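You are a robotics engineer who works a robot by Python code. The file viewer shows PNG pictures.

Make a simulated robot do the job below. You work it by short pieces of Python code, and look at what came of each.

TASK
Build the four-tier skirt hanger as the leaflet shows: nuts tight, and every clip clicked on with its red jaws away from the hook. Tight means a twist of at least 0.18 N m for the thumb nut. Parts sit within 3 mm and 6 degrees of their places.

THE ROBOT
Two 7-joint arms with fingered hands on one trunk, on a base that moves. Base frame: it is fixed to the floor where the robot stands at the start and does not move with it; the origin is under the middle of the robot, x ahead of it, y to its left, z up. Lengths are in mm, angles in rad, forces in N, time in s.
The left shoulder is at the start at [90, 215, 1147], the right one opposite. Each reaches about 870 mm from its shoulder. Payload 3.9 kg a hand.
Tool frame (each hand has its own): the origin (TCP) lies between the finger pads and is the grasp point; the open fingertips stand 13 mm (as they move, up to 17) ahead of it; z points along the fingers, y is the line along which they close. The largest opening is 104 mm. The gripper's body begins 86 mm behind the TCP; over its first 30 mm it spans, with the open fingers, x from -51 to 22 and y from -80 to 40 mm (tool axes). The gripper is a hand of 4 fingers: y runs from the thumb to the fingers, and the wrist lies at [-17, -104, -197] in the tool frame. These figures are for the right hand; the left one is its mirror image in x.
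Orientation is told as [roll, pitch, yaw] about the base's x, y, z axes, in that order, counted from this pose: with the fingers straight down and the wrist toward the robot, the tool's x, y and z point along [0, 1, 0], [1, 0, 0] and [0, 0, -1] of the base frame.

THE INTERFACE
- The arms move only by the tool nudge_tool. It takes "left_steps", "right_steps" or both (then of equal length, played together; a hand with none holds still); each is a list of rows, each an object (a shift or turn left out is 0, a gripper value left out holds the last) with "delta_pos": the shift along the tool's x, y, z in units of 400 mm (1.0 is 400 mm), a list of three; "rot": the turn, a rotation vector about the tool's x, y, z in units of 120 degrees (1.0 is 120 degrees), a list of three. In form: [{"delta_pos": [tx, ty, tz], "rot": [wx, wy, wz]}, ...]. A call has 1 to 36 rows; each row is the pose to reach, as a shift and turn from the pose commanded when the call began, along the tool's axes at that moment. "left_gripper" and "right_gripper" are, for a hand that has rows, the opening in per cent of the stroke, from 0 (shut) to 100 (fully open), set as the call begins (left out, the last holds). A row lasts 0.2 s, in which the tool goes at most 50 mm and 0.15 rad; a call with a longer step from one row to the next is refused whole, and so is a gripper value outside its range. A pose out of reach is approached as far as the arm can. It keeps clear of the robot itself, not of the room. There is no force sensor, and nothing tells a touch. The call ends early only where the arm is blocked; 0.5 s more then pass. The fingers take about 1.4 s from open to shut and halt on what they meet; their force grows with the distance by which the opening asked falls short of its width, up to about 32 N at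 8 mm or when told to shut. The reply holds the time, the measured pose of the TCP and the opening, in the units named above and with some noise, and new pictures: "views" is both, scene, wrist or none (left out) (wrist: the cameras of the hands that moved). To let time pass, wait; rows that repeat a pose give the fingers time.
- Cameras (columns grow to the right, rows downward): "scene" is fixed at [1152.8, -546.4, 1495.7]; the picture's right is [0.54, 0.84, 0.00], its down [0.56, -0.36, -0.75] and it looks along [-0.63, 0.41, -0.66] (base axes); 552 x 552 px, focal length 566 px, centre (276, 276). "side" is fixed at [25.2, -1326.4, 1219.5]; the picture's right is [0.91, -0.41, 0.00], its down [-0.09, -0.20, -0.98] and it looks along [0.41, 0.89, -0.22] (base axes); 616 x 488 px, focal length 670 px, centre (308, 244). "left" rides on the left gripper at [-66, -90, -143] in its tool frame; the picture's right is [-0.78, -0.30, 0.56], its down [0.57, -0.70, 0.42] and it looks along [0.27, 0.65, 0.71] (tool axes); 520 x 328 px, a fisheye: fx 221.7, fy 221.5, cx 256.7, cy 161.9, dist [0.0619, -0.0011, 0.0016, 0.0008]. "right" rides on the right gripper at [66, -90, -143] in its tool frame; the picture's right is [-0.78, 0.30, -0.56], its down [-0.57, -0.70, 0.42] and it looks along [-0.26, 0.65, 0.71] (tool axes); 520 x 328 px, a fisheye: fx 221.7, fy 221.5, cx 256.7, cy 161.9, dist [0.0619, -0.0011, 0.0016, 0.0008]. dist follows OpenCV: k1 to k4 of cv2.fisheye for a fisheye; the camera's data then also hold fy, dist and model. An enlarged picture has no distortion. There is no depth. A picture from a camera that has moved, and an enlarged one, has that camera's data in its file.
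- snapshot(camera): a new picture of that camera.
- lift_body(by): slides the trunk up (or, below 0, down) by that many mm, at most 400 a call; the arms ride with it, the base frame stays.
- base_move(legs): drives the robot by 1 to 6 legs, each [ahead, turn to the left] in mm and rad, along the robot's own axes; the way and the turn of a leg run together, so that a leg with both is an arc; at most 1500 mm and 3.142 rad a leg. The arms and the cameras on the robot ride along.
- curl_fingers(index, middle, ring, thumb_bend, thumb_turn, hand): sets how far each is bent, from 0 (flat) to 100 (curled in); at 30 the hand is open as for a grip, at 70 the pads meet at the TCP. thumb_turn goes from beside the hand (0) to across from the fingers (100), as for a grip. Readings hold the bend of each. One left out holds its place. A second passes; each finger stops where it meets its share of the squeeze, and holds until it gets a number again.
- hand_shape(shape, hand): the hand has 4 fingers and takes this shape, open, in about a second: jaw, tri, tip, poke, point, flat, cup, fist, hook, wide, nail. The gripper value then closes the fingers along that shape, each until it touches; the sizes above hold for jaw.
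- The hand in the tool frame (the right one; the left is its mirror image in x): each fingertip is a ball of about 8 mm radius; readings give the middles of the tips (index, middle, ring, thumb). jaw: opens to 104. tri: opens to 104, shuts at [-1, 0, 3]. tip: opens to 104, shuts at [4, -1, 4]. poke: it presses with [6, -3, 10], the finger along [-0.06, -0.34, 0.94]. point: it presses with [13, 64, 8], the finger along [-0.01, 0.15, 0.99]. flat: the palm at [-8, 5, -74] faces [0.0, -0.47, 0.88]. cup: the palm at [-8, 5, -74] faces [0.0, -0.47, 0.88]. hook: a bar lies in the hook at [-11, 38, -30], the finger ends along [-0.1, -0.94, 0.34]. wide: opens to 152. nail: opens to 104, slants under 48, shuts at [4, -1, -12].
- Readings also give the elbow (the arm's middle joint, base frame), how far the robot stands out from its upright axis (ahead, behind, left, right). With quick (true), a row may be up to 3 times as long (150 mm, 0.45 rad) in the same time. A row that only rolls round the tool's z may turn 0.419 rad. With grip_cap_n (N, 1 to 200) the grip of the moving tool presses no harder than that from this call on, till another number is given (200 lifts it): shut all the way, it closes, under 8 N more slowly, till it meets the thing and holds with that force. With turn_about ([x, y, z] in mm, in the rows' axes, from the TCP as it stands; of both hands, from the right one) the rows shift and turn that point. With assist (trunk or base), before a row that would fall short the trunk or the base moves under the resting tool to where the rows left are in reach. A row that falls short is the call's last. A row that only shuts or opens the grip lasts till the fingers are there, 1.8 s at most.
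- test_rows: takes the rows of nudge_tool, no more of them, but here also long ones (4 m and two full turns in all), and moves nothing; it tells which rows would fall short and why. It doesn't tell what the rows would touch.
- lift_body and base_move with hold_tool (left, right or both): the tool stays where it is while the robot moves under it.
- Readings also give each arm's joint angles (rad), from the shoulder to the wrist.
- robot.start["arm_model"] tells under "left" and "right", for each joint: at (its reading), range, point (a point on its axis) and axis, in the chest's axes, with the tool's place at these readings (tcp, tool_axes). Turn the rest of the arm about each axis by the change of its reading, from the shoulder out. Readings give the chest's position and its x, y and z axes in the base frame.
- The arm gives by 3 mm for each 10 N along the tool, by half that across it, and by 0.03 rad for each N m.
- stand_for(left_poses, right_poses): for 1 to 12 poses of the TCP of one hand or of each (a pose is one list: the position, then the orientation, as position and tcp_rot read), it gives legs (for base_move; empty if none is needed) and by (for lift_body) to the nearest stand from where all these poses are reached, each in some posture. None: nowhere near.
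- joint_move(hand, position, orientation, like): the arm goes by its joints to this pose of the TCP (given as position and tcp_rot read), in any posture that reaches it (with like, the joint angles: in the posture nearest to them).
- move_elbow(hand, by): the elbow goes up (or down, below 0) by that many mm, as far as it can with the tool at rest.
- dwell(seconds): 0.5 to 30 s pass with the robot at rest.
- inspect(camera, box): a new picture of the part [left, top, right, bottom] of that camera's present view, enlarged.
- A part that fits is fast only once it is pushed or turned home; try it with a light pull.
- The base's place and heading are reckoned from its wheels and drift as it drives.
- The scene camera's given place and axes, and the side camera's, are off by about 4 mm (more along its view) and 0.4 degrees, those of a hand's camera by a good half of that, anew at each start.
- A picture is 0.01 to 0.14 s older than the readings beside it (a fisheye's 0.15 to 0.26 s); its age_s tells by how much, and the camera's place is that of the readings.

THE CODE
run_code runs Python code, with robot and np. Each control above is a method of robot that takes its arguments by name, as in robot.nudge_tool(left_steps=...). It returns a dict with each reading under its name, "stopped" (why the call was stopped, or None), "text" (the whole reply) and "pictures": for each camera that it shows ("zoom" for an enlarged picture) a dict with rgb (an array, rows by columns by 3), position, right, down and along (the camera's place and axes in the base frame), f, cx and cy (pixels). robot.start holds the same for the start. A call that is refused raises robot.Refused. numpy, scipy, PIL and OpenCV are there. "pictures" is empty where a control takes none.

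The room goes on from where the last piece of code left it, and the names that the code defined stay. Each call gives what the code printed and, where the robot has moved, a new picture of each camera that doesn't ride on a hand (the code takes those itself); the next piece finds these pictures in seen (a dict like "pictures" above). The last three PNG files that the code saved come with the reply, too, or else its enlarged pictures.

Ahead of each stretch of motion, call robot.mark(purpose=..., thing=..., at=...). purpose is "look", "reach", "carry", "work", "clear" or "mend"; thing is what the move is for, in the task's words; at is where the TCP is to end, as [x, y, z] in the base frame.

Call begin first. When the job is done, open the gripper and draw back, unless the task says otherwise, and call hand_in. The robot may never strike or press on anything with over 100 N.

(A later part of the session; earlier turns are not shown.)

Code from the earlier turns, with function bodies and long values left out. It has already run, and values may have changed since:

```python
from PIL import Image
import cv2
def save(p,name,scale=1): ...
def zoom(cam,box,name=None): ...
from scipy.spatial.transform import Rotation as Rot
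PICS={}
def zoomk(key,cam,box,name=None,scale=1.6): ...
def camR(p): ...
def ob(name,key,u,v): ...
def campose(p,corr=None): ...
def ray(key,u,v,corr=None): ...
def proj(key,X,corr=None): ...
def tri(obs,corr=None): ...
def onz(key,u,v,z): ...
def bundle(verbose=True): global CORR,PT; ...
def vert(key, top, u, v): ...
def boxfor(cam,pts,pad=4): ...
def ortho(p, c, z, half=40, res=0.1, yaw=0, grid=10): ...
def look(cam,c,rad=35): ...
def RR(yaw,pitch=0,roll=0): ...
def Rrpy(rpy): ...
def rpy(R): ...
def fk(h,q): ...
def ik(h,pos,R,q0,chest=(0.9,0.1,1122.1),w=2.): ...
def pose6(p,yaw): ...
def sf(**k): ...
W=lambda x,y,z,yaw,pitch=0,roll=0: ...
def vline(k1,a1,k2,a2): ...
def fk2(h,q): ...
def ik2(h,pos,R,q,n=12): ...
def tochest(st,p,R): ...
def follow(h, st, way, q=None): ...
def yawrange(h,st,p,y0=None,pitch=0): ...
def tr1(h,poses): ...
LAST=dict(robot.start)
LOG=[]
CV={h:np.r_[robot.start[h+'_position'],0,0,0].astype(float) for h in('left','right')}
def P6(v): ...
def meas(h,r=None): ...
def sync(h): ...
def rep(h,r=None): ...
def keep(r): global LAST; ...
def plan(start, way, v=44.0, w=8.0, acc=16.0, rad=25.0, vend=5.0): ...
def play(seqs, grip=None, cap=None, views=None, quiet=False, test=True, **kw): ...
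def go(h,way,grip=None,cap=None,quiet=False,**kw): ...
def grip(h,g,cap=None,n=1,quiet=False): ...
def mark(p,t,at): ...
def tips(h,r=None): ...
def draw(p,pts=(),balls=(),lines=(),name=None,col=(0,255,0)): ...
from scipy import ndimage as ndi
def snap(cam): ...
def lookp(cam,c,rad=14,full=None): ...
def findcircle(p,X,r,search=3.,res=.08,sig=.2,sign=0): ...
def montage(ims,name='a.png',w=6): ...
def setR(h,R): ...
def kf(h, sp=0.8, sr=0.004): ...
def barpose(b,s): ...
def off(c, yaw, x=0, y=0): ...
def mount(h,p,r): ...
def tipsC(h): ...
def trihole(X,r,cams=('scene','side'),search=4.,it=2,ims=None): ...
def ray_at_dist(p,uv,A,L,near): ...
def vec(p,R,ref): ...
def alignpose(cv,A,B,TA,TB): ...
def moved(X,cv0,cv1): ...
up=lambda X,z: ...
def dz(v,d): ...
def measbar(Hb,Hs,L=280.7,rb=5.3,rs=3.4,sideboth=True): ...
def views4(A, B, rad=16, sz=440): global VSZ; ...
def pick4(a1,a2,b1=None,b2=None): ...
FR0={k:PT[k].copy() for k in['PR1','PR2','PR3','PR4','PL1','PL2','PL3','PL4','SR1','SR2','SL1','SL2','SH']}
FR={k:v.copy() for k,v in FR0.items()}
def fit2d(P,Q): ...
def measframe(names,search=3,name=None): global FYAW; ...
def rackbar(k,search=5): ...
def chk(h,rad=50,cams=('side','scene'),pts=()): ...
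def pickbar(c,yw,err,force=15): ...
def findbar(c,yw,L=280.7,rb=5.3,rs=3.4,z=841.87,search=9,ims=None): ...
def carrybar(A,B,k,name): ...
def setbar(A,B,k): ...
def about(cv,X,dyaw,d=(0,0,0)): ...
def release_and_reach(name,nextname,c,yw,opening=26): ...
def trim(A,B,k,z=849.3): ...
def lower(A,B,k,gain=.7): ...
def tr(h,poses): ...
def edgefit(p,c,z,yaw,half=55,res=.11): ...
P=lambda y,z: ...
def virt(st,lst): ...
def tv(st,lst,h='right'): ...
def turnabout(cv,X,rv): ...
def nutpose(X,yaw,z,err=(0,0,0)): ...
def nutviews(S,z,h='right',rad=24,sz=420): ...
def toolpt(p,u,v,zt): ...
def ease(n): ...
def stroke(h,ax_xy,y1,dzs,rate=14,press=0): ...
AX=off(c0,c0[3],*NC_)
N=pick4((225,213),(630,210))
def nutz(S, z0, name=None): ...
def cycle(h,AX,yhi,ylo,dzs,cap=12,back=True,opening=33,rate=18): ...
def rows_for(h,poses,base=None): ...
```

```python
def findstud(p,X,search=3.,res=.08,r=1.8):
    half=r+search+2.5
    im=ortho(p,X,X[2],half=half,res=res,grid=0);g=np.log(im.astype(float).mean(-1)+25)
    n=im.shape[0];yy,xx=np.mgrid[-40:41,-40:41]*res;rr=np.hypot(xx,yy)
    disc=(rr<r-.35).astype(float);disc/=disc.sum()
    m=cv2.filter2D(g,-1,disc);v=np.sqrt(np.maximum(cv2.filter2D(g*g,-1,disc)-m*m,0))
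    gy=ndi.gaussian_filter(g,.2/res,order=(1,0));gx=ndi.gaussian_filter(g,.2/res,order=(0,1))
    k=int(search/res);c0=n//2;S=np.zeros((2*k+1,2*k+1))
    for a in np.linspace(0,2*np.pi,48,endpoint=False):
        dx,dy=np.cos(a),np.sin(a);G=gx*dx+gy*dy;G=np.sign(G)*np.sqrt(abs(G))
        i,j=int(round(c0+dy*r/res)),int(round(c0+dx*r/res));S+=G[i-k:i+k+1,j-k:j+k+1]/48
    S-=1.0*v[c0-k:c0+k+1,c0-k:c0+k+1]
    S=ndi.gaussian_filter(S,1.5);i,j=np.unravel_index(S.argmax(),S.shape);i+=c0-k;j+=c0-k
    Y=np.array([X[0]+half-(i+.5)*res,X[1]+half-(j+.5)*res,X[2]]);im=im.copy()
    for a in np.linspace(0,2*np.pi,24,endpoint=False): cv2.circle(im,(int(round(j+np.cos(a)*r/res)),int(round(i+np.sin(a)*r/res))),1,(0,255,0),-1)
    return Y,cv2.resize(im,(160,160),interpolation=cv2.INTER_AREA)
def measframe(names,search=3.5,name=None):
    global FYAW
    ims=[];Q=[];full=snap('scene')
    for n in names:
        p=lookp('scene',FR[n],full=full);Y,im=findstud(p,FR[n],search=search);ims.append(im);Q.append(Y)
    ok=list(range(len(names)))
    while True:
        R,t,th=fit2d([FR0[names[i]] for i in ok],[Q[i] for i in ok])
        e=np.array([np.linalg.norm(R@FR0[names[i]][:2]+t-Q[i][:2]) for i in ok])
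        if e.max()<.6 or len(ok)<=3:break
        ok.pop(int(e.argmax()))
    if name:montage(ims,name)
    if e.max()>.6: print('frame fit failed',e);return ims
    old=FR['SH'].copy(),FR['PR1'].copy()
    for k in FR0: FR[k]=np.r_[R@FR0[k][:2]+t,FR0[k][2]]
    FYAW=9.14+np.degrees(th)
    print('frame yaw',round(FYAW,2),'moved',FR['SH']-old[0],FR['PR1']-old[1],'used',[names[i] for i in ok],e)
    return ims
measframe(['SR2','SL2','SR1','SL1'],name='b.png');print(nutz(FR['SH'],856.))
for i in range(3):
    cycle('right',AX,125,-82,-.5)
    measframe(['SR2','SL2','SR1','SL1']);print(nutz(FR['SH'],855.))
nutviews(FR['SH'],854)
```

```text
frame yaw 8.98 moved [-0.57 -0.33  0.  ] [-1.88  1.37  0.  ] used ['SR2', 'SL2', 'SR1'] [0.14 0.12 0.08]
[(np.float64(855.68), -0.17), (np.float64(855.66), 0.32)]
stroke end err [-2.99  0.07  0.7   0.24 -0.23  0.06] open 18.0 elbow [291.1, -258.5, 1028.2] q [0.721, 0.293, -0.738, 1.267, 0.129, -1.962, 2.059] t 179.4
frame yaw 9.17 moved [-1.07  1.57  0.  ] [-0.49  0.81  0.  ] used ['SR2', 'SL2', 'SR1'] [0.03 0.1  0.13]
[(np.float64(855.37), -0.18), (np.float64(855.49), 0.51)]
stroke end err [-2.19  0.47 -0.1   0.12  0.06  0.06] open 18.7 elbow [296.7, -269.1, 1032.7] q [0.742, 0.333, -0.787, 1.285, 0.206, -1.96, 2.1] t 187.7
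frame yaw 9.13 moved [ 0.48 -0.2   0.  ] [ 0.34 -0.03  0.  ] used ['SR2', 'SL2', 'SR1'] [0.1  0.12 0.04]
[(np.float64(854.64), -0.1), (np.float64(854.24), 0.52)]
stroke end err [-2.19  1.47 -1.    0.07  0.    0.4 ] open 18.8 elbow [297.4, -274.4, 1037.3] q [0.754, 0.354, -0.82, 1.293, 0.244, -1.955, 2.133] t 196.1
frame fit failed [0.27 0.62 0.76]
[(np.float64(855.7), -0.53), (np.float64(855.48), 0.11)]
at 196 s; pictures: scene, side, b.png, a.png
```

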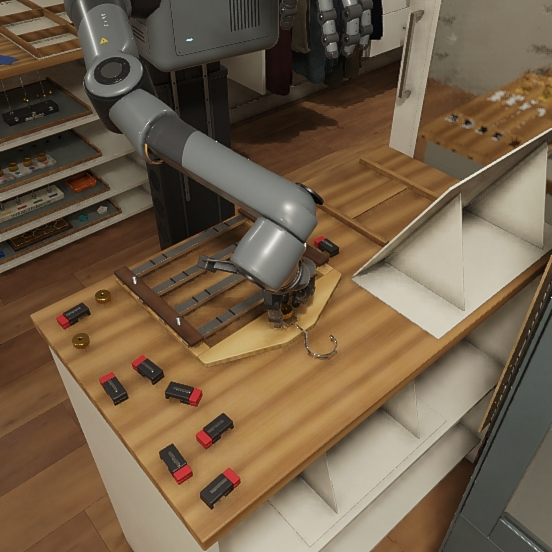

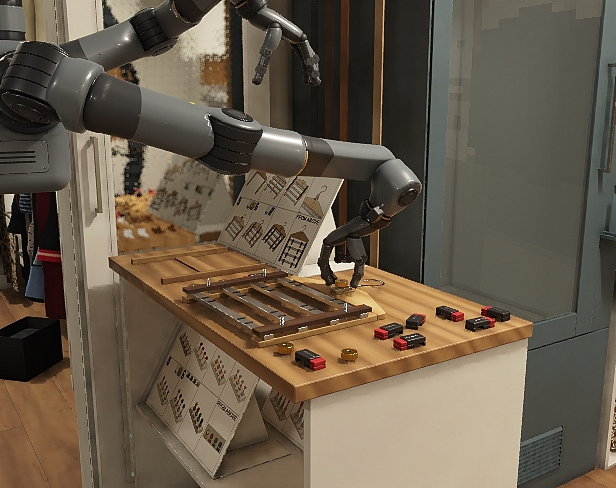

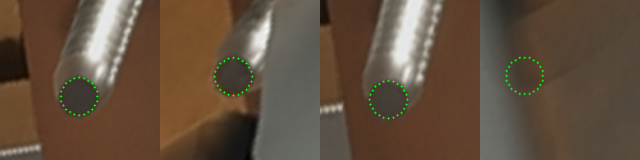

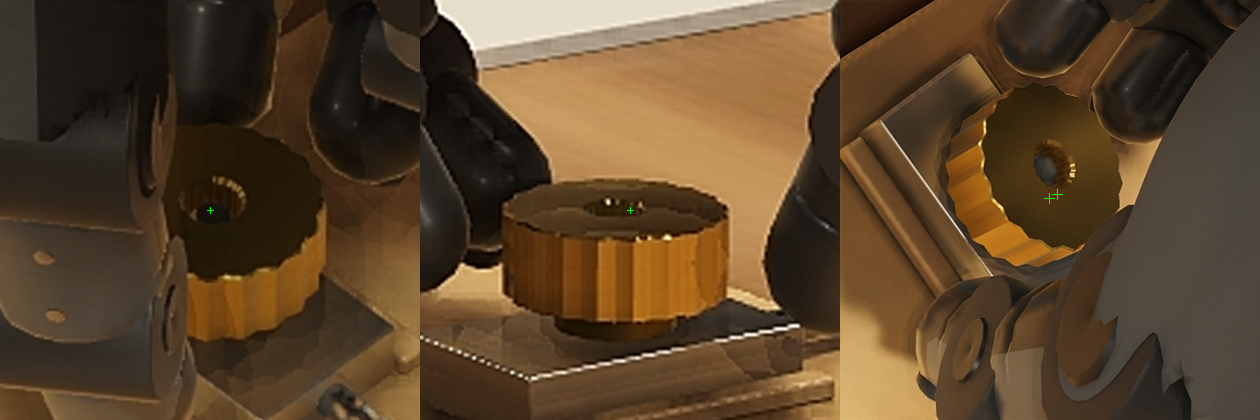

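```python
N=pick4((213,198),(617,207));print(N-FR['SH'])
measframe(['SR2','SL2','SR1','SL1'],search=6,name='b.png');print(N-FR['SH'])
save(look('side',up(FR['SH'],846),28),'a.png',1.3)
```

```text
A [ 619.45 -179.75  854.25] [0.08 0.08]
[-1.13  1.16  2.52]
frame fit failed [1.74 0.49 1.63]
[-1.13  1.16  2.52]
at 196 s; pictures: b.png, a.png
```

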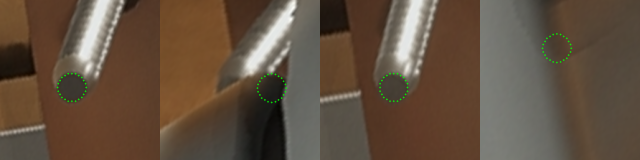

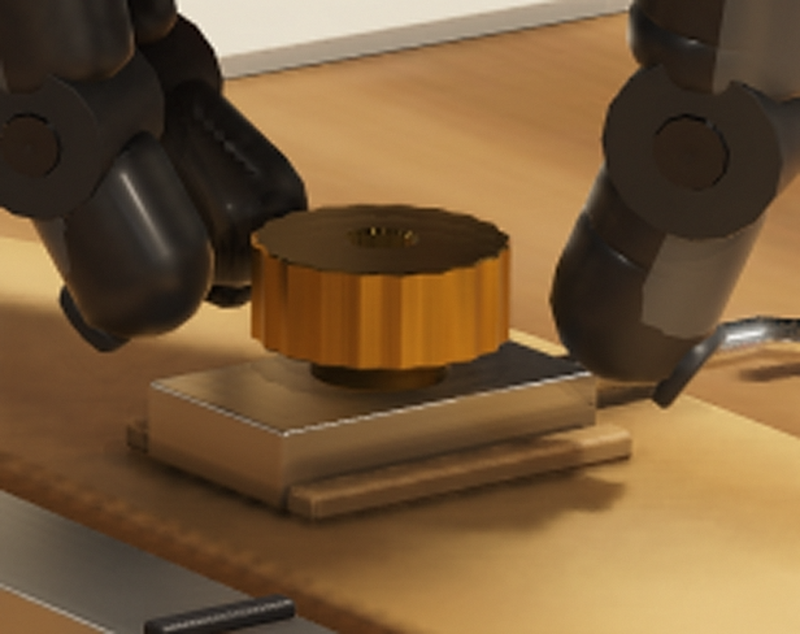

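```python
SH_=N.copy();R,t,th=fit2d([FR0['SH'],FR0['SR1'],FR0['SR2']],[N]+[findstud(lookp('scene',FR[k]),FR[k],search=5)[0] for k in('SR1','SR2')])
for k in FR0: FR[k]=np.r_[R@FR0[k][:2]+t,FR0[k][2]]
FYAW=9.14+np.degrees(th);print(FYAW)
CV['left']=np.r_[np.mean([l['left_position'] for l in LOG[-15:]],0)+[1.2,0,0],0,0,0];print(CV['left'])
PL_=off(FR['SL1'],FYAW,0,-36)
mark('reach','hanger frame',[*PL_,857])
r=keep(robot.hand_shape(shape='tri',hand='left'))
go('left',[(420,-80,1020,-15),(*PL_,900,-40),((*PL_,868,-40),12)],grip=3,rad=60)
chk('left',rad=50,cams=('side','scene'))
```

```text
9.200524632522205
[ 541.43  -89.16 1243.93    0.      0.      0.  ]
left t 200.3 meas [339.9  -81.8  867.4  -39.88  -0.11   0.  ] err [ 0.16  0.97 -0.6   0.12 -0.11  0.  ] open 51.1 stopped None
   tips [[-8.1, 9.6, 4.5], [11.0, 11.2, 3.7], [30.1, -7.1, -53.4], [-0.4, -51.3, 3.9]] bend [69.0, 68.0, 95.0, 32.0, 98.0] q [1.323, 0.639, -1.573, 2.147, -2.531, 1.107, -1.801] elbow [364.3, 304.1, 1188.2] chest [0.3, 0.1, 1221.7]
at 201 s; pictures: scene, side, a.png, b.png
```

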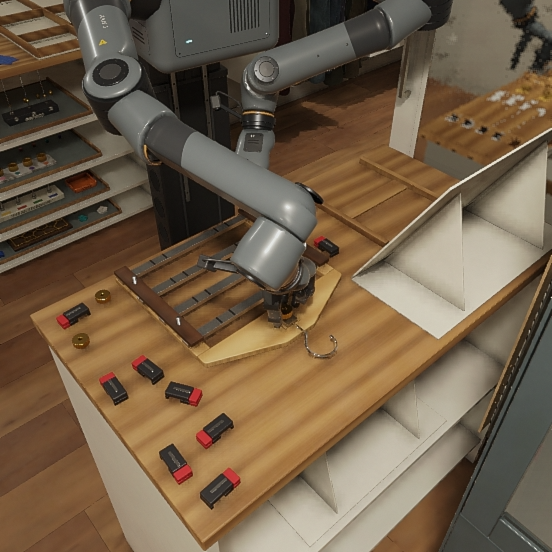

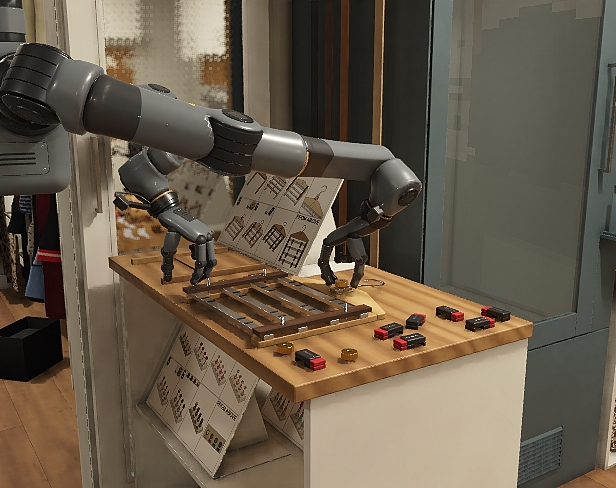

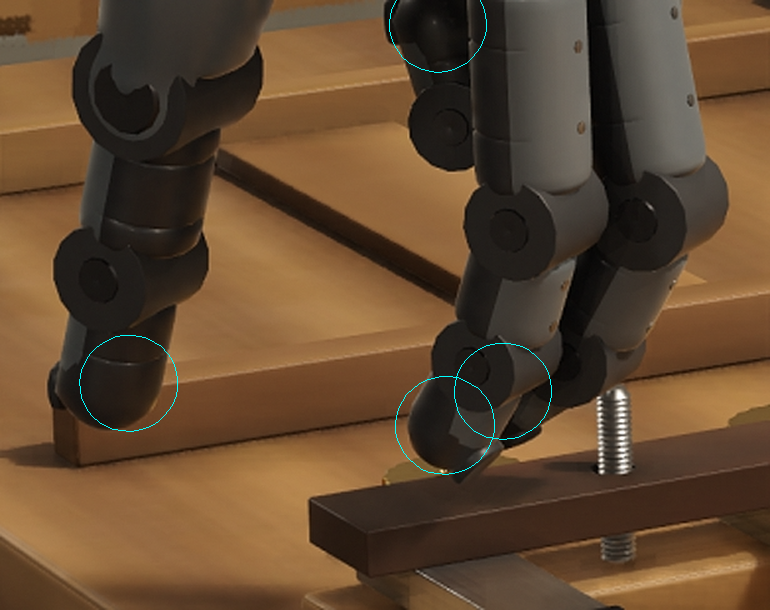

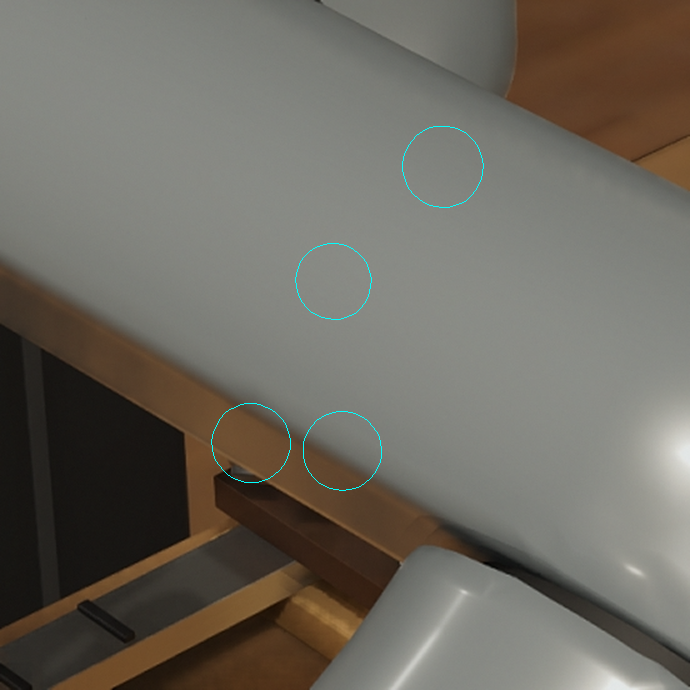

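```python
t=CV['left']+[-4,6,0,0,0,0];t[2]=855.5
mark('work','hanger frame',t)
go('left',[(dz(t,8),5),(t,4)],rad=2,vend=3)
def knurl(S,z,half=17):
    X=up(S,z);p=lookp('scene',X,24);return ortho(p,X,z,half=half,res=.09,grid=0)
mark('work','thumb nut',CV['right'])
AX=AX+[-.3,.5]
c=about(CV['right'],np.r_[AX,0],0);
grip('right',0,cap=22,quiet=True)
ims=[]
def sideknurl(S,z,sz=300):
    X=up(S,z-5);views4(X,X,rad=17,sz=sz);return np.array(Image.open('a.png'))[:sz]
ims.append(sideknurl(FR['SH'],854))
play({'right':stroke('right',AX,100,0,rate=8)})
ims.append(sideknurl(FR['SH'],854))
Image.fromarray(np.vstack(ims)).save('a.png')
for k in('SR1','SR2'):print(k,findstud(lookp('scene',FR[k]),FR[k],search=6)[0]-FR[k])
```

```text
left t 202.1 meas [335.   -77.9  860.2  -39.99  -0.52  -0.11] err [-0.74 -1.13  4.7   0.01 -0.52 -0.11] open 10.9 stopped None
   tips [[-7.0, 7.7, 3.1], [10.8, 9.2, 4.0], [30.1, -7.1, -53.4], [-0.4, -17.9, 2.9]] bend [70.0, 69.0, 95.0, 63.0, 100.0] q [1.306, 0.649, -1.592, 2.161, -2.573, 1.101, -1.782] elbow [363.1, 309.3, 1183.5] chest [-0.2, 0.2, 1221.8]
right t 206.5 meas [ 619.3  -184.    855.2   100.27    0.23   -0.23] err [-2.22 -0.2   0.5   0.27  0.23 -0.23] open 16.8 stopped None
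   tips [[7.5, 16.6, 4.2], [-11.3, 16.3, 3.8], [-30.0, -3.7, -63.9], [-0.1, -16.3, 3.6]] bend [62.0, 64.0, 100.0, 64.0, 100.0] q [0.983, 0.763, -0.955, 1.114, 1.869, -1.311, -1.405] elbow [318.4, -364.6, 1133.3] chest [-0.5, 0.3, 1223.4]
SR1 [ 1.14 -1.82  0.  ]
SR2 [ 1.22 -1.82  0.  ]
at 207 s; pictures: scene, side, a.png
```

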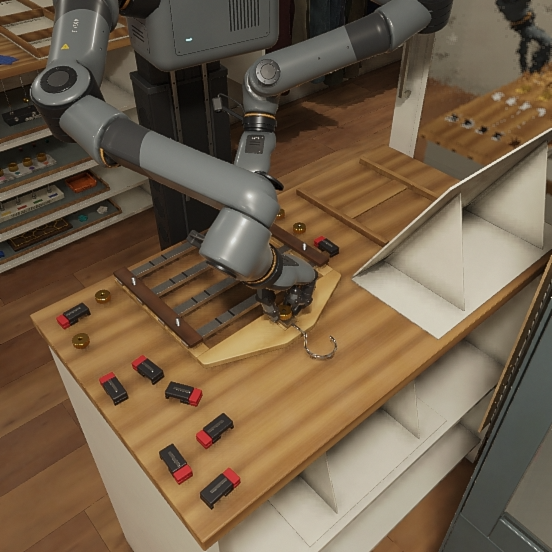

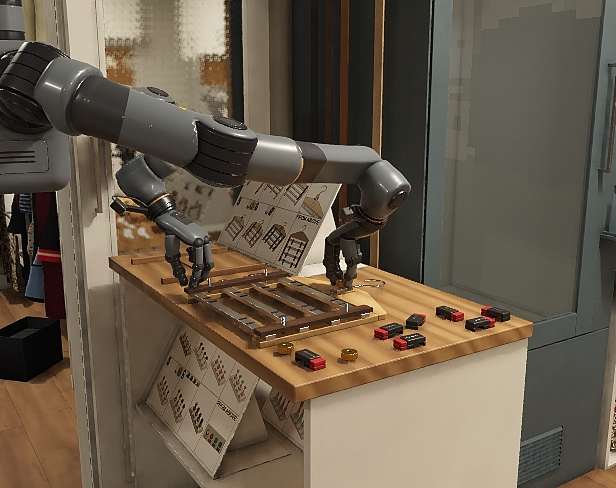

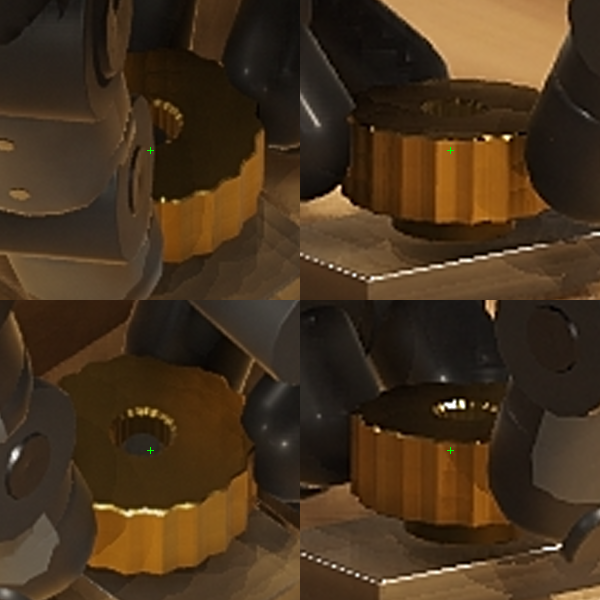

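```python
def knurlphase(cam,S,z,name=None,NL=20,search=3,refine=True):
    X=up(S,z);p=lookp(cam,X,22)
    Y=findcircle(p,X,3.7,search=search)[0] if refine else X
    res=.06;half=16;im=ortho(p,Y,z,half=half,res=res,grid=0);n=im.shape[0];g=np.log(im.astype(float)+20)
    a=np.radians(np.arange(0,360,.5));rs=np.arange(11,15,.06)
    U=(n/2-.5-np.outer(rs,np.sin(a))/res).astype(np.float32);V=(n/2-.5-np.outer(rs,np.cos(a))/res).astype(np.float32)
    pol=cv2.remap(im,U,V,cv2.INTER_LINEAR)
    if name:Image.fromarray(np.vstack([cv2.resize(pol,(1080,130)),])).save(name)
    return pol,im
pa,ia=knurlphase('scene',FR['SH']+[1,-1.7,0],854.1)
pb,ib=knurlphase('right',FR['SH']+[1,-1.7,0],854.1,search=4)
Image.fromarray(np.vstack([np.hstack([cv2.resize(ia,(540,540)),cv2.resize(ib,(540,540))]),cv2.resize(pa,(1080,110)),cv2.resize(pb,(1080,110))])).save('a.png')
```

```text
at 207 s; pictures: a.png
```

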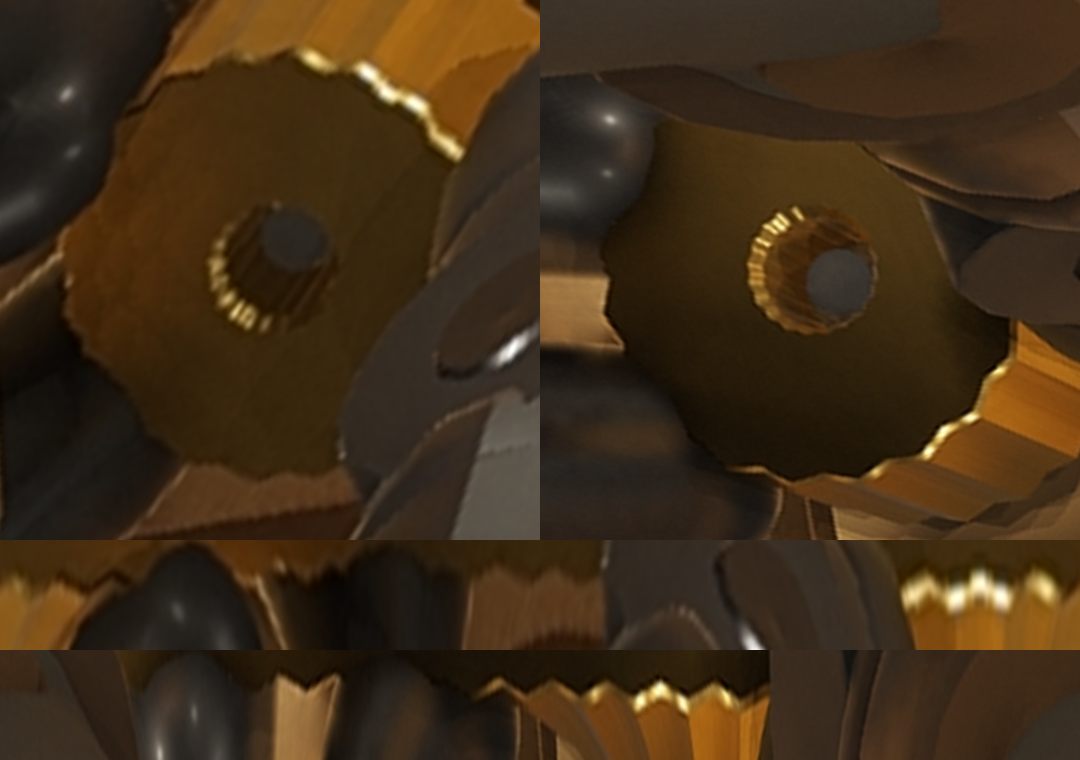

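```python
def phase(h,S,z,search=4):
    pol,im=knurlphase(h,S,z,search=search);g=ndi.gaussian_filter(np.log(pol.astype(float)+20),(1.5,1.5,0))
    rs=np.arange(11,15,.06);a=np.arange(0,360,.5);G=np.maximum(np.diff(g.mean(-1),axis=0),0)[6:52]**2
    e=(G*rs[6:52,None]).sum(0)/(G.sum(0)+1e-12)
    lo,hi=(72,144) if h=='right' else(-144,-72)
    idx=(np.round((CV[h][3]+np.arange(lo,hi,.5))*2).astype(int))%720;aa=a[idx];x=np.linspace(-1,1,len(idx))
    A=np.c_[np.cos(np.radians(20*aa)),np.sin(np.radians(20*aa)),np.ones_like(x),x,x*x];c=np.linalg.lstsq(A,e[idx],rcond=None)[0]
    return round(np.degrees(np.arctan2(c[1],c[0]))/20%18,1),round(np.hypot(c[0],c[1]),2)
Sx=FR['SH']+[1,-1.7,0]
print('phase',phase('right',Sx,854.1))
def tstep(h,AX,d,S,z,rate=10):
    p0=phase(h,S,z);play({h:stroke(h,AX,CV[h][3]-d,-d/360*.5,rate=rate)},quiet=True);p1=phase(h,S,z)
    print('yaw',round(CV[h][3]),'phase',p0,p1,'nut turned (mod 18)',round((p0[0]-p1[0])%18,1),'hand',d%18,'err',meas(h)-CV[h],'open',LAST[h+'_opening'],'tips',LAST[h+'_fingertips'][:2],LAST[h+'_fingertips'][3])
tstep('right',AX,45,Sx,854.1)
for k in('SR1','SR2'):print(k,findstud(lookp('scene',FR[k]),FR[k],search=6)[0]-FR[k])
nutviews(Sx,854,sz=360)
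```

```text
phase (np.float64(12.8), np.float64(0.24))
yaw 55 phase (np.float64(12.8), np.float64(0.24)) (np.float64(4.8), np.float64(0.24)) nut turned (mod 18) 8.0 hand 9 err [-2.1   0.85  0.46  0.12 -0.34 -0.06] open 16.9 tips [[7.5, 16.6, 4.2], [-11.3, 16.3, 3.8]] [-0.1, -16.3, 3.6]
SR1 [-0.7  -0.86  0.  ]
SR2 [-0.54 -1.18  0.  ]
at 208 s; pictures: scene, side, a.png
```

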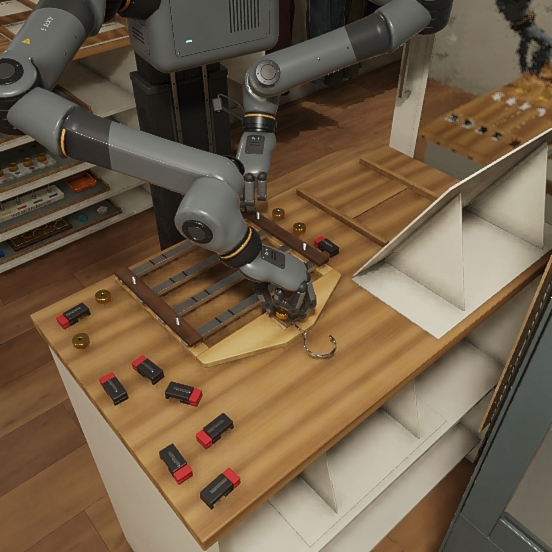

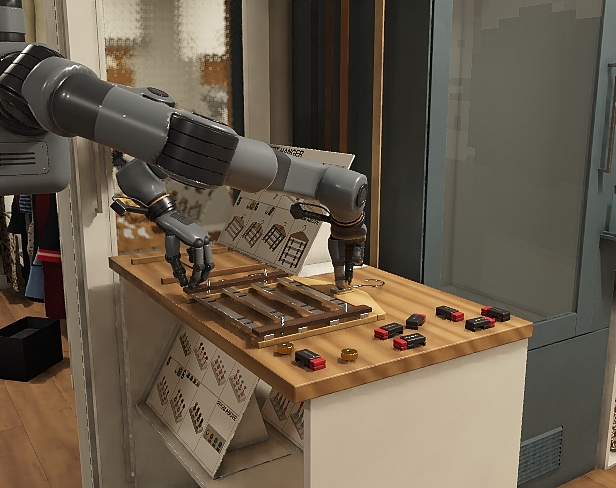

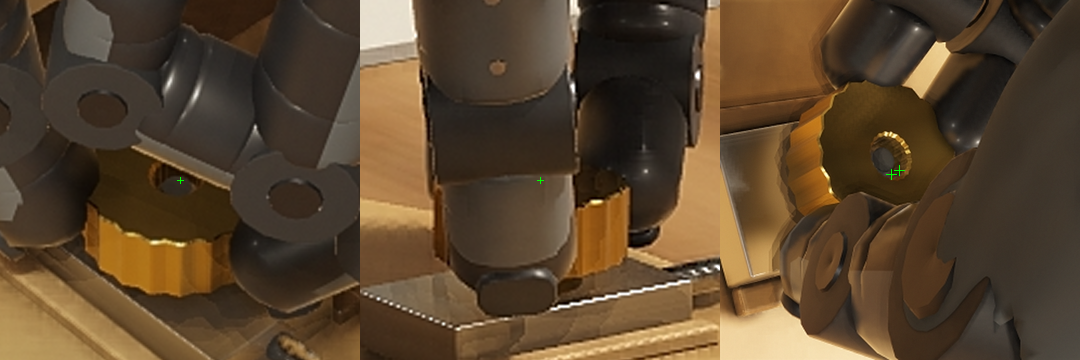

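```python
def tstep(h,AX,d,S,z,rate=10):
    p0=phase(h,S,z);play({h:stroke(h,AX,CV[h][3]-d,-d/360*.5,rate=rate)},quiet=True);p1=phase(h,S,z)
    tn=(p0[0]-p1[0])%18;lag=(d-tn+9)%18-9
    print('yaw',round(CV[h][3]),'amp',p0[1],p1[1],'nut turned (mod 18)',round(tn,1),'lag',round(lag,1),'err',meas(h)-CV[h],'open',LAST[h+'_opening'],'tips',LAST[h+'_fingertips'][:2],LAST[h+'_fingertips'][3])
    return lag
for i in range(3):
    lag=tstep('right',AX,45,Sx,854.1)
    m=findstud(lookp('scene',FR['SR2']),FR['SR2'],search=6)[0]-FR['SR2'];print('   frame',m)
    if abs(lag)>3 or np.linalg.norm(m)>4:break
nutviews(Sx,854,sz=360)
```

```text
yaw 10 amp 0.24 0.1 nut turned (mod 18) 1.7 lag 7.3 err [-2.74 -1.13  0.42 -0.15 -0.29  0.  ] open 16.8 tips [[7.5, 16.6, 4.2], [-11.3, 16.3, 3.8]] [-0.1, -16.3, 3.6]
   frame [-1.18 -1.02  0.  ]
at 210 s; pictures: scene, side, a.png
```

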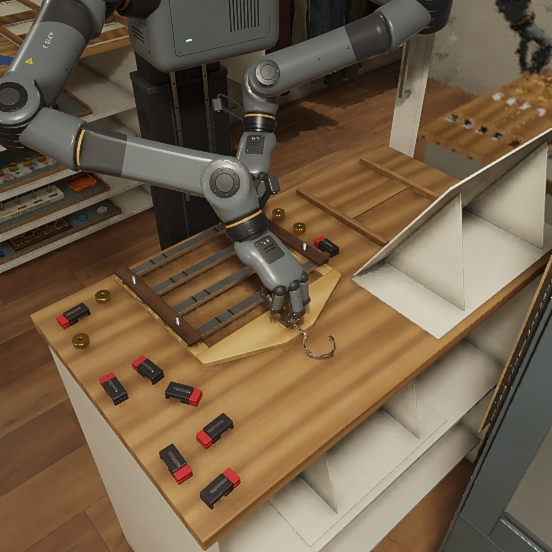

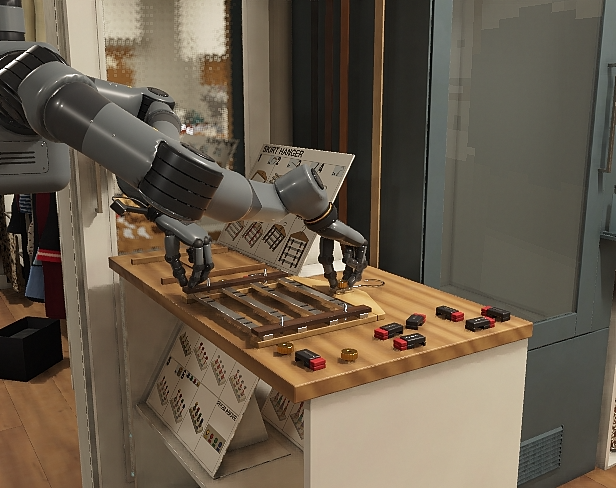

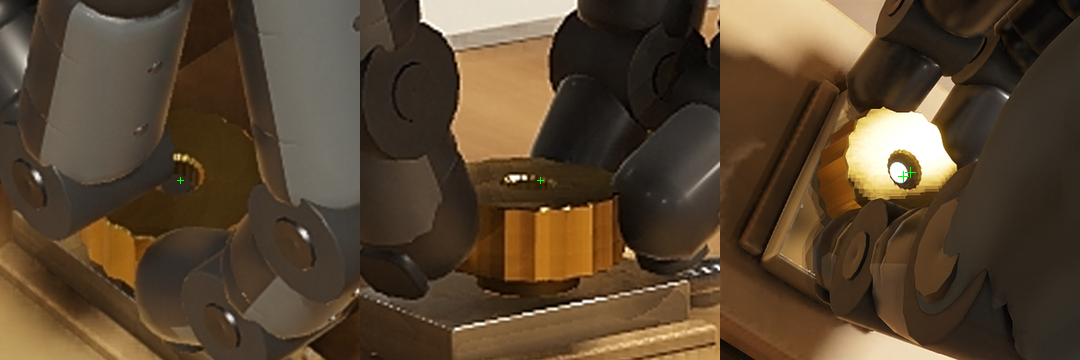

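```python
def phase(h,S,z,search=4):
    pol,im=knurlphase(h,S,z,search=search);g=ndi.gaussian_filter(np.log(pol.astype(float)+20),(1.5,1.5,0))
    rs=np.arange(11,15,.06);a=np.arange(0,360,.5);G=(np.diff(g,axis=0)**2).sum(-1)[6:52]
    e=(G**1.5*rs[6:52,None]).sum(0)/((G**1.5).sum(0)+1e-12)
    lo,hi=(72,144) if h=='right' else(-144,-72)
    idx=(np.round((CV[h][3]+np.arange(lo,hi,.5))*2).astype(int))%720;aa=a[idx];x=np.linspace(-1,1,len(idx))
    A=np.c_[np.cos(np.radians(20*aa)),np.sin(np.radians(20*aa)),np.ones_like(x),x,x*x];c=np.linalg.lstsq(A,e[idx],rcond=None)[0]
    return round(float(np.degrees(np.arctan2(c[1],c[0]))/20%18),1),round(float(np.hypot(c[0],c[1])),2)
print(phase('right',Sx,854.1),'expected if following',(4.8-45)%18)
for i in range(2):
    lag=tstep('right',AX,45,Sx,854.1)
    m=findstud(lookp('scene',FR['SL2']),FR['SL2'],search=6)[0]-FR['SL2'];print('   frame',m)
    if abs(lag)>3 or np.linalg.norm(m)>6:break
nutviews(Sx,854,sz=360)
```

```text
(13.0, 0.18) expected if following 13.799999999999997
yaw -35 amp 0.19 0.21 nut turned (mod 18) 5.7 lag 3.3 err [-3.09 -0.45  1.09  0.11 -0.46 -0.11] open 16.7 tips [[7.5, 16.6, 4.2], [-11.3, 16.3, 3.8]] [0.3, -15.5, 2.3]
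   frame [ 0.1  -0.62  0.  ]
at 211 s; pictures: scene, side, a.png
```

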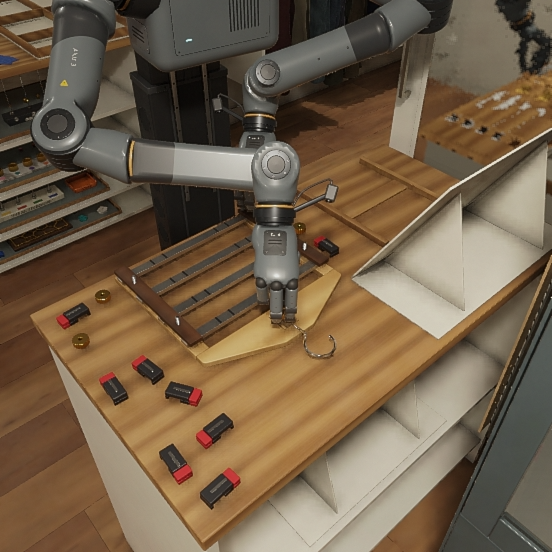

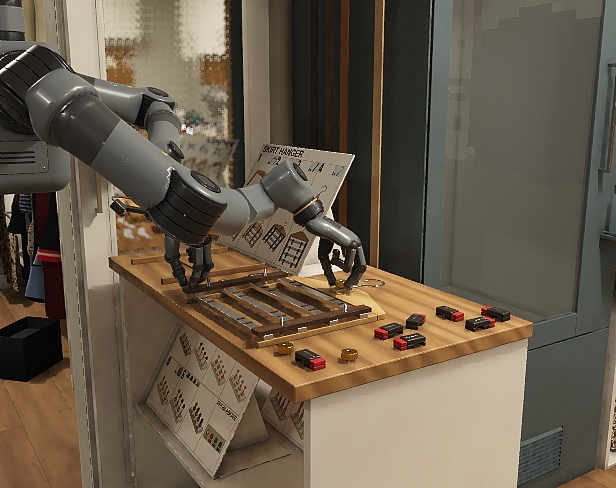

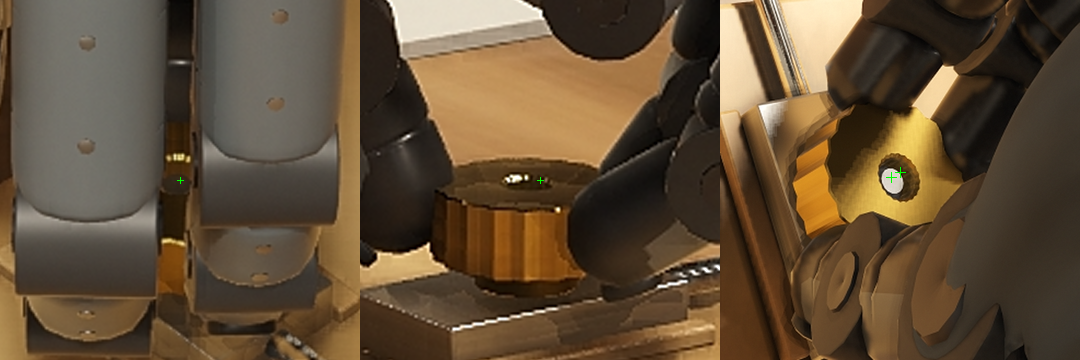

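```python
lag=tstep('right',AX,27,Sx,854.1,rate=7)
for k in('SL2','SR2'):print('   frame',findstud(lookp('scene',FR[k]),FR[k],search=6)[0]-FR[k])
nutviews(Sx,854,sz=360)
```

```text
yaw -62 amp 0.22 0.3 nut turned (mod 18) 2.2 lag 6.8 err [-2.13  1.33  0.12  0.46 -0.34  0.23] open 15.9 tips [[7.5, 16.6, 4.2], [-11.0, 17.4, 4.1]] [-1.8, -15.7, 1.8]
   frame [6.02 4.1  0.  ]
   frame [-1.02 -0.86  0.  ]
at 213 s; pictures: scene, side, a.png
```

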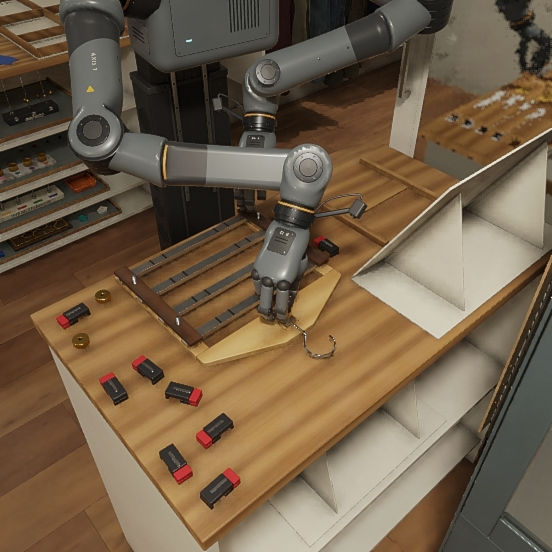

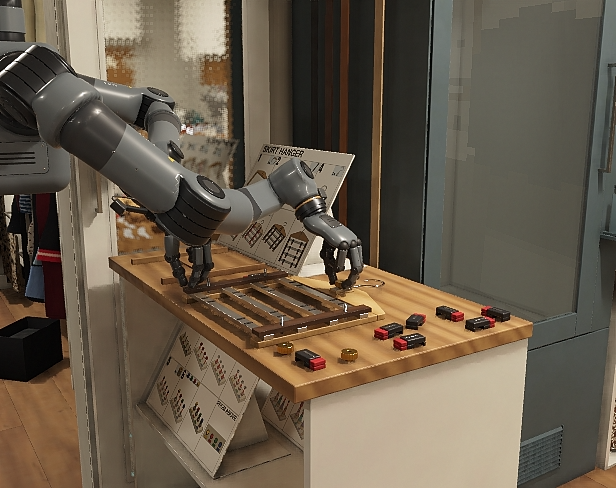

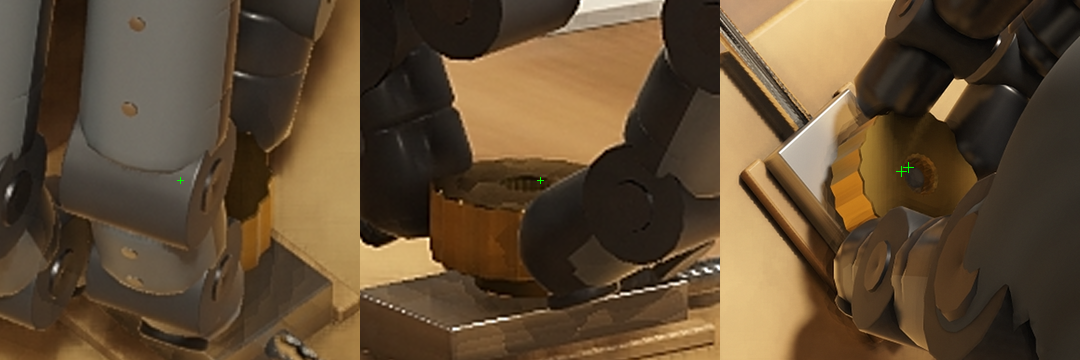

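```python
for i in range(2): lag=tstep('right',AX,9,Sx,854.1,rate=7)
for k in('SR1','SR2'):print('   frame',findstud(lookp('scene',FR[k]),FR[k],search=6)[0]-FR[k])
nutviews(Sx,854,sz=360)
```

```text
yaw -71 amp 0.3 0.24 nut turned (mod 18) 9.1 lag -0.1 err [-2.49  1.23  0.14  0.53 -0.11  0.29] open 15.5 tips [[7.5, 16.6, 4.2], [-11.0, 17.4, 4.1]] [-2.0, -16.2, 2.7]
yaw -80 amp 0.23 0.08 nut turned (mod 18) 4.2 lag 4.8 err [-2.97  0.59  0.55  0.7  -0.34  0.17] open 15.9 tips [[7.5, 16.6, 4.2], [-11.0, 17.4, 4.1]] [1.0, -16.3, 2.2]
   frame [-1.42 -0.14  0.  ]
   frame [-1.26 -0.7   0.  ]
at 215 s; pictures: scene, side, a.png
```

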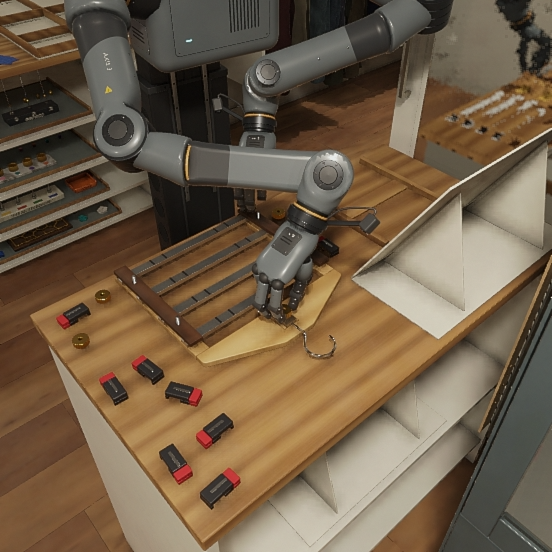

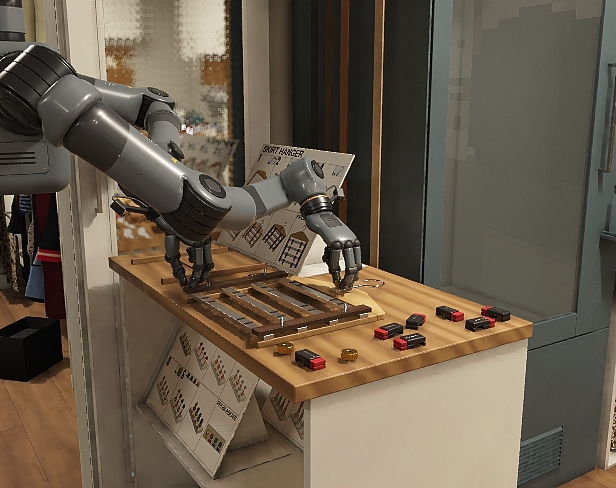

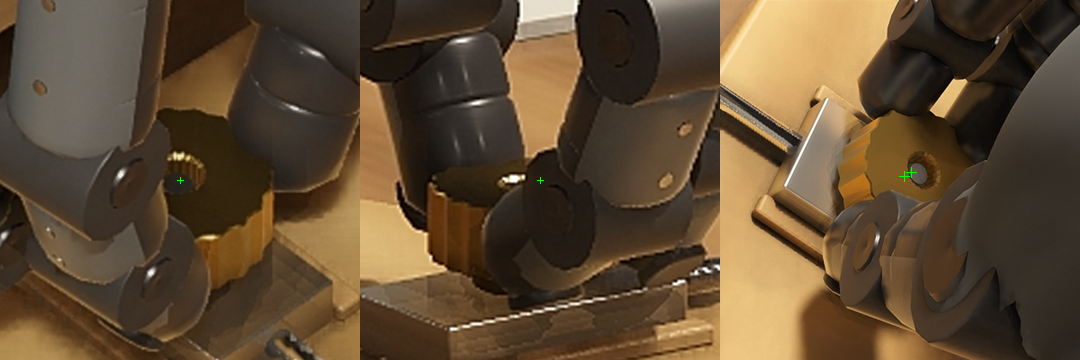

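```python
play({'right':[CV['right']]+stroke('right',AX,30,0,rate=22)},grip=33,quiet=True);print('free err',meas('right')-CV['right'])
grip('right',0,cap=24,quiet=True);print('gripped err',meas('right')-CV['right'],phase('right',Sx,854.))
for d in(15,12,12,12):
    lag=tstep('right',AX,d,Sx,854.,rate=7)
for k in('SR1','SR2'):print('   frame',findstud(lookp('scene',FR[k]),FR[k],search=6)[0]-FR[k])
nutviews(Sx,854,sz=360)
```

```text
free err [-1.21  1.89 -0.45  0.08 -0.11 -0.57]
gripped err [-3.21  1.49  1.15 -0.09 -0.17 -0.34] (11.2, 0.19)
yaw 15 amp 0.19 0.26 nut turned (mod 18) 1.6 lag -4.6 err [-1.85  1.98 -0.73  0.53 -0.52 -0.17] open 16.7 tips [[9.2, 14.6, 2.4], [-11.0, 15.9, 3.8]] [-3.5, -17.8, 1.9]
yaw 3 amp 0.26 0.27 nut turned (mod 18) 8.1 lag 3.9 err [-3.45  0.28  0.39  0.67 -0.57 -0.11] open 16.3 tips [[7.3, 14.6, 3.6], [-11.0, 15.9, 3.8]] [-3.7, -16.6, 2.0]
yaw -9 amp 0.27 0.15 nut turned (mod 18) 16.0 lag -4.0 err [-3.24  0.69 -1.3   0.06 -0.29  0.  ] open 15.9 tips [[7.8, 11.9, 3.0], [-11.0, 15.9, 3.8]] [7.6, -12.8, 2.0]
yaw -21 amp 0.17 0.26 nut turned (mod 18) 16.2 lag -4.2 err [-1.64  2.32  1.12  0.32 -0.63  0.  ] open 16.1 tips [[8.2, 9.9, 2.3], [-11.2, 17.8, 4.6]] [2.4, -13.7, 2.0]
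   frame [-5.1   2.34  0.  ]
   frame [-2.78  2.5   0.  ]
at 224 s; pictures: scene, side, a.png
```

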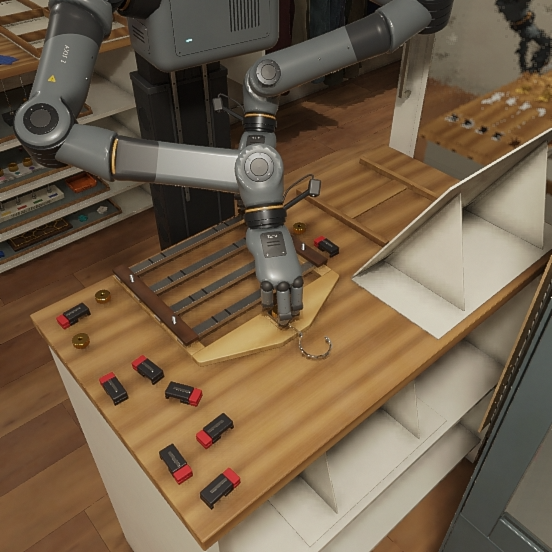

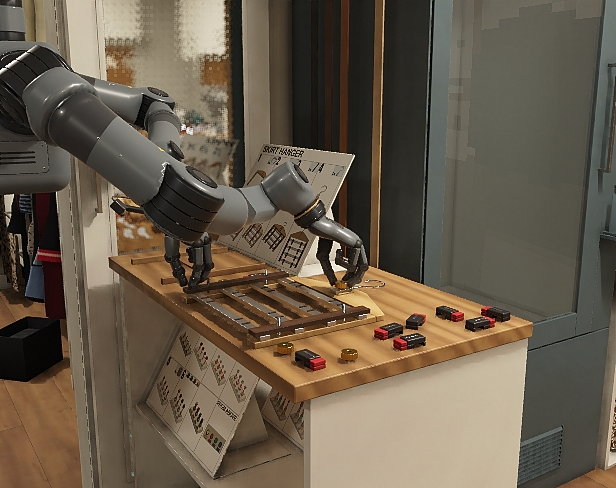

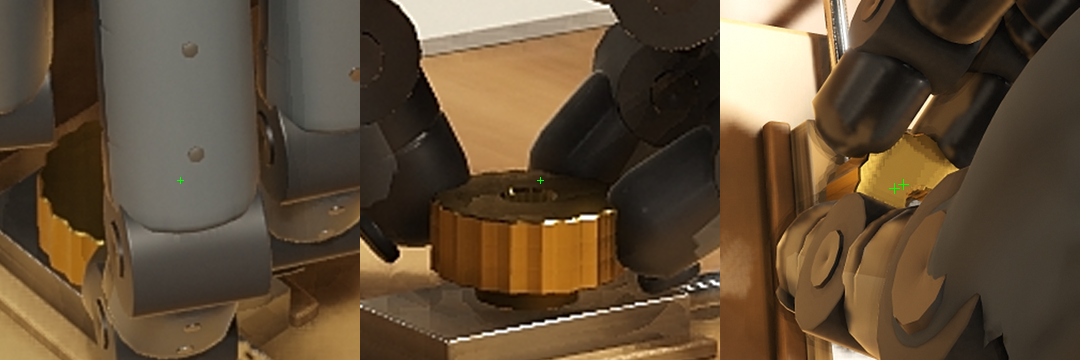

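```python
c0=CV['right'].copy();mark('clear','thumb nut',dz(c0,35))
play({'right':[c0,c0,dz(c0,5),dz(c0,18),dz(c0,32)]},grip=35,quiet=True)
X=PT['ND'];p=lookp('scene',X,22);ND=findcircle(p,X,3.7)[0];X=PT['NC'];p=lookp('scene',X,22);NCn=findcircle(p,X,3.7)[0];print(ND,NCn)
ny=60;mark('reach','thumb nut',[*ND[:2],834])
go('right',[nutpose(ND,ny,888),(nutpose(ND,ny,852),14)],rad=25,vend=8)
for k in FR: FR[k]=FR[k]+[-2,1,0]
measframe(['SR2','SL2','SR1','SL1'],search=6,name='c.png');
chk('right',rad=45,cams=('side',),pts=[ND])
p=lookp('right',ND,35);p['scale']=1.;PICS['hr']=p;draw(p,pts=[ND],balls=tips('right'),name='b.png');
```

```text
[ 481.52 -474.17  834.07] [ 403.01 -408.88  834.11]
right t 229.7 meas [ 476.8  -476.    852.6    60.05    0.06   -0.29] err [-3.56 -0.42  0.6   0.05  0.06 -0.29] open 35.2 stopped None
   tips [[8.9, 26.1, 4.2], [-11.0, 26.0, 4.1], [-30.3, -7.0, -53.3], [-0.2, -26.9, 3.2]] bend [56.0, 56.0, 95.0, 57.0, 100.0] q [0.328, 1.55, -0.693, 1.51, 2.274, -0.932, -1.358] elbow [135.9, -507.9, 1211.0] chest [-0.6, 0.5, 1221.1]
frame yaw 7.91 moved [-0.93 -7.17  0.  ] [-4.9  -1.94  0.  ] used ['SR2', 'SL2', 'SL1'] [0.04 0.11 0.11]
at 230 s; pictures: scene, side, c.png, a.png, b.png
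```

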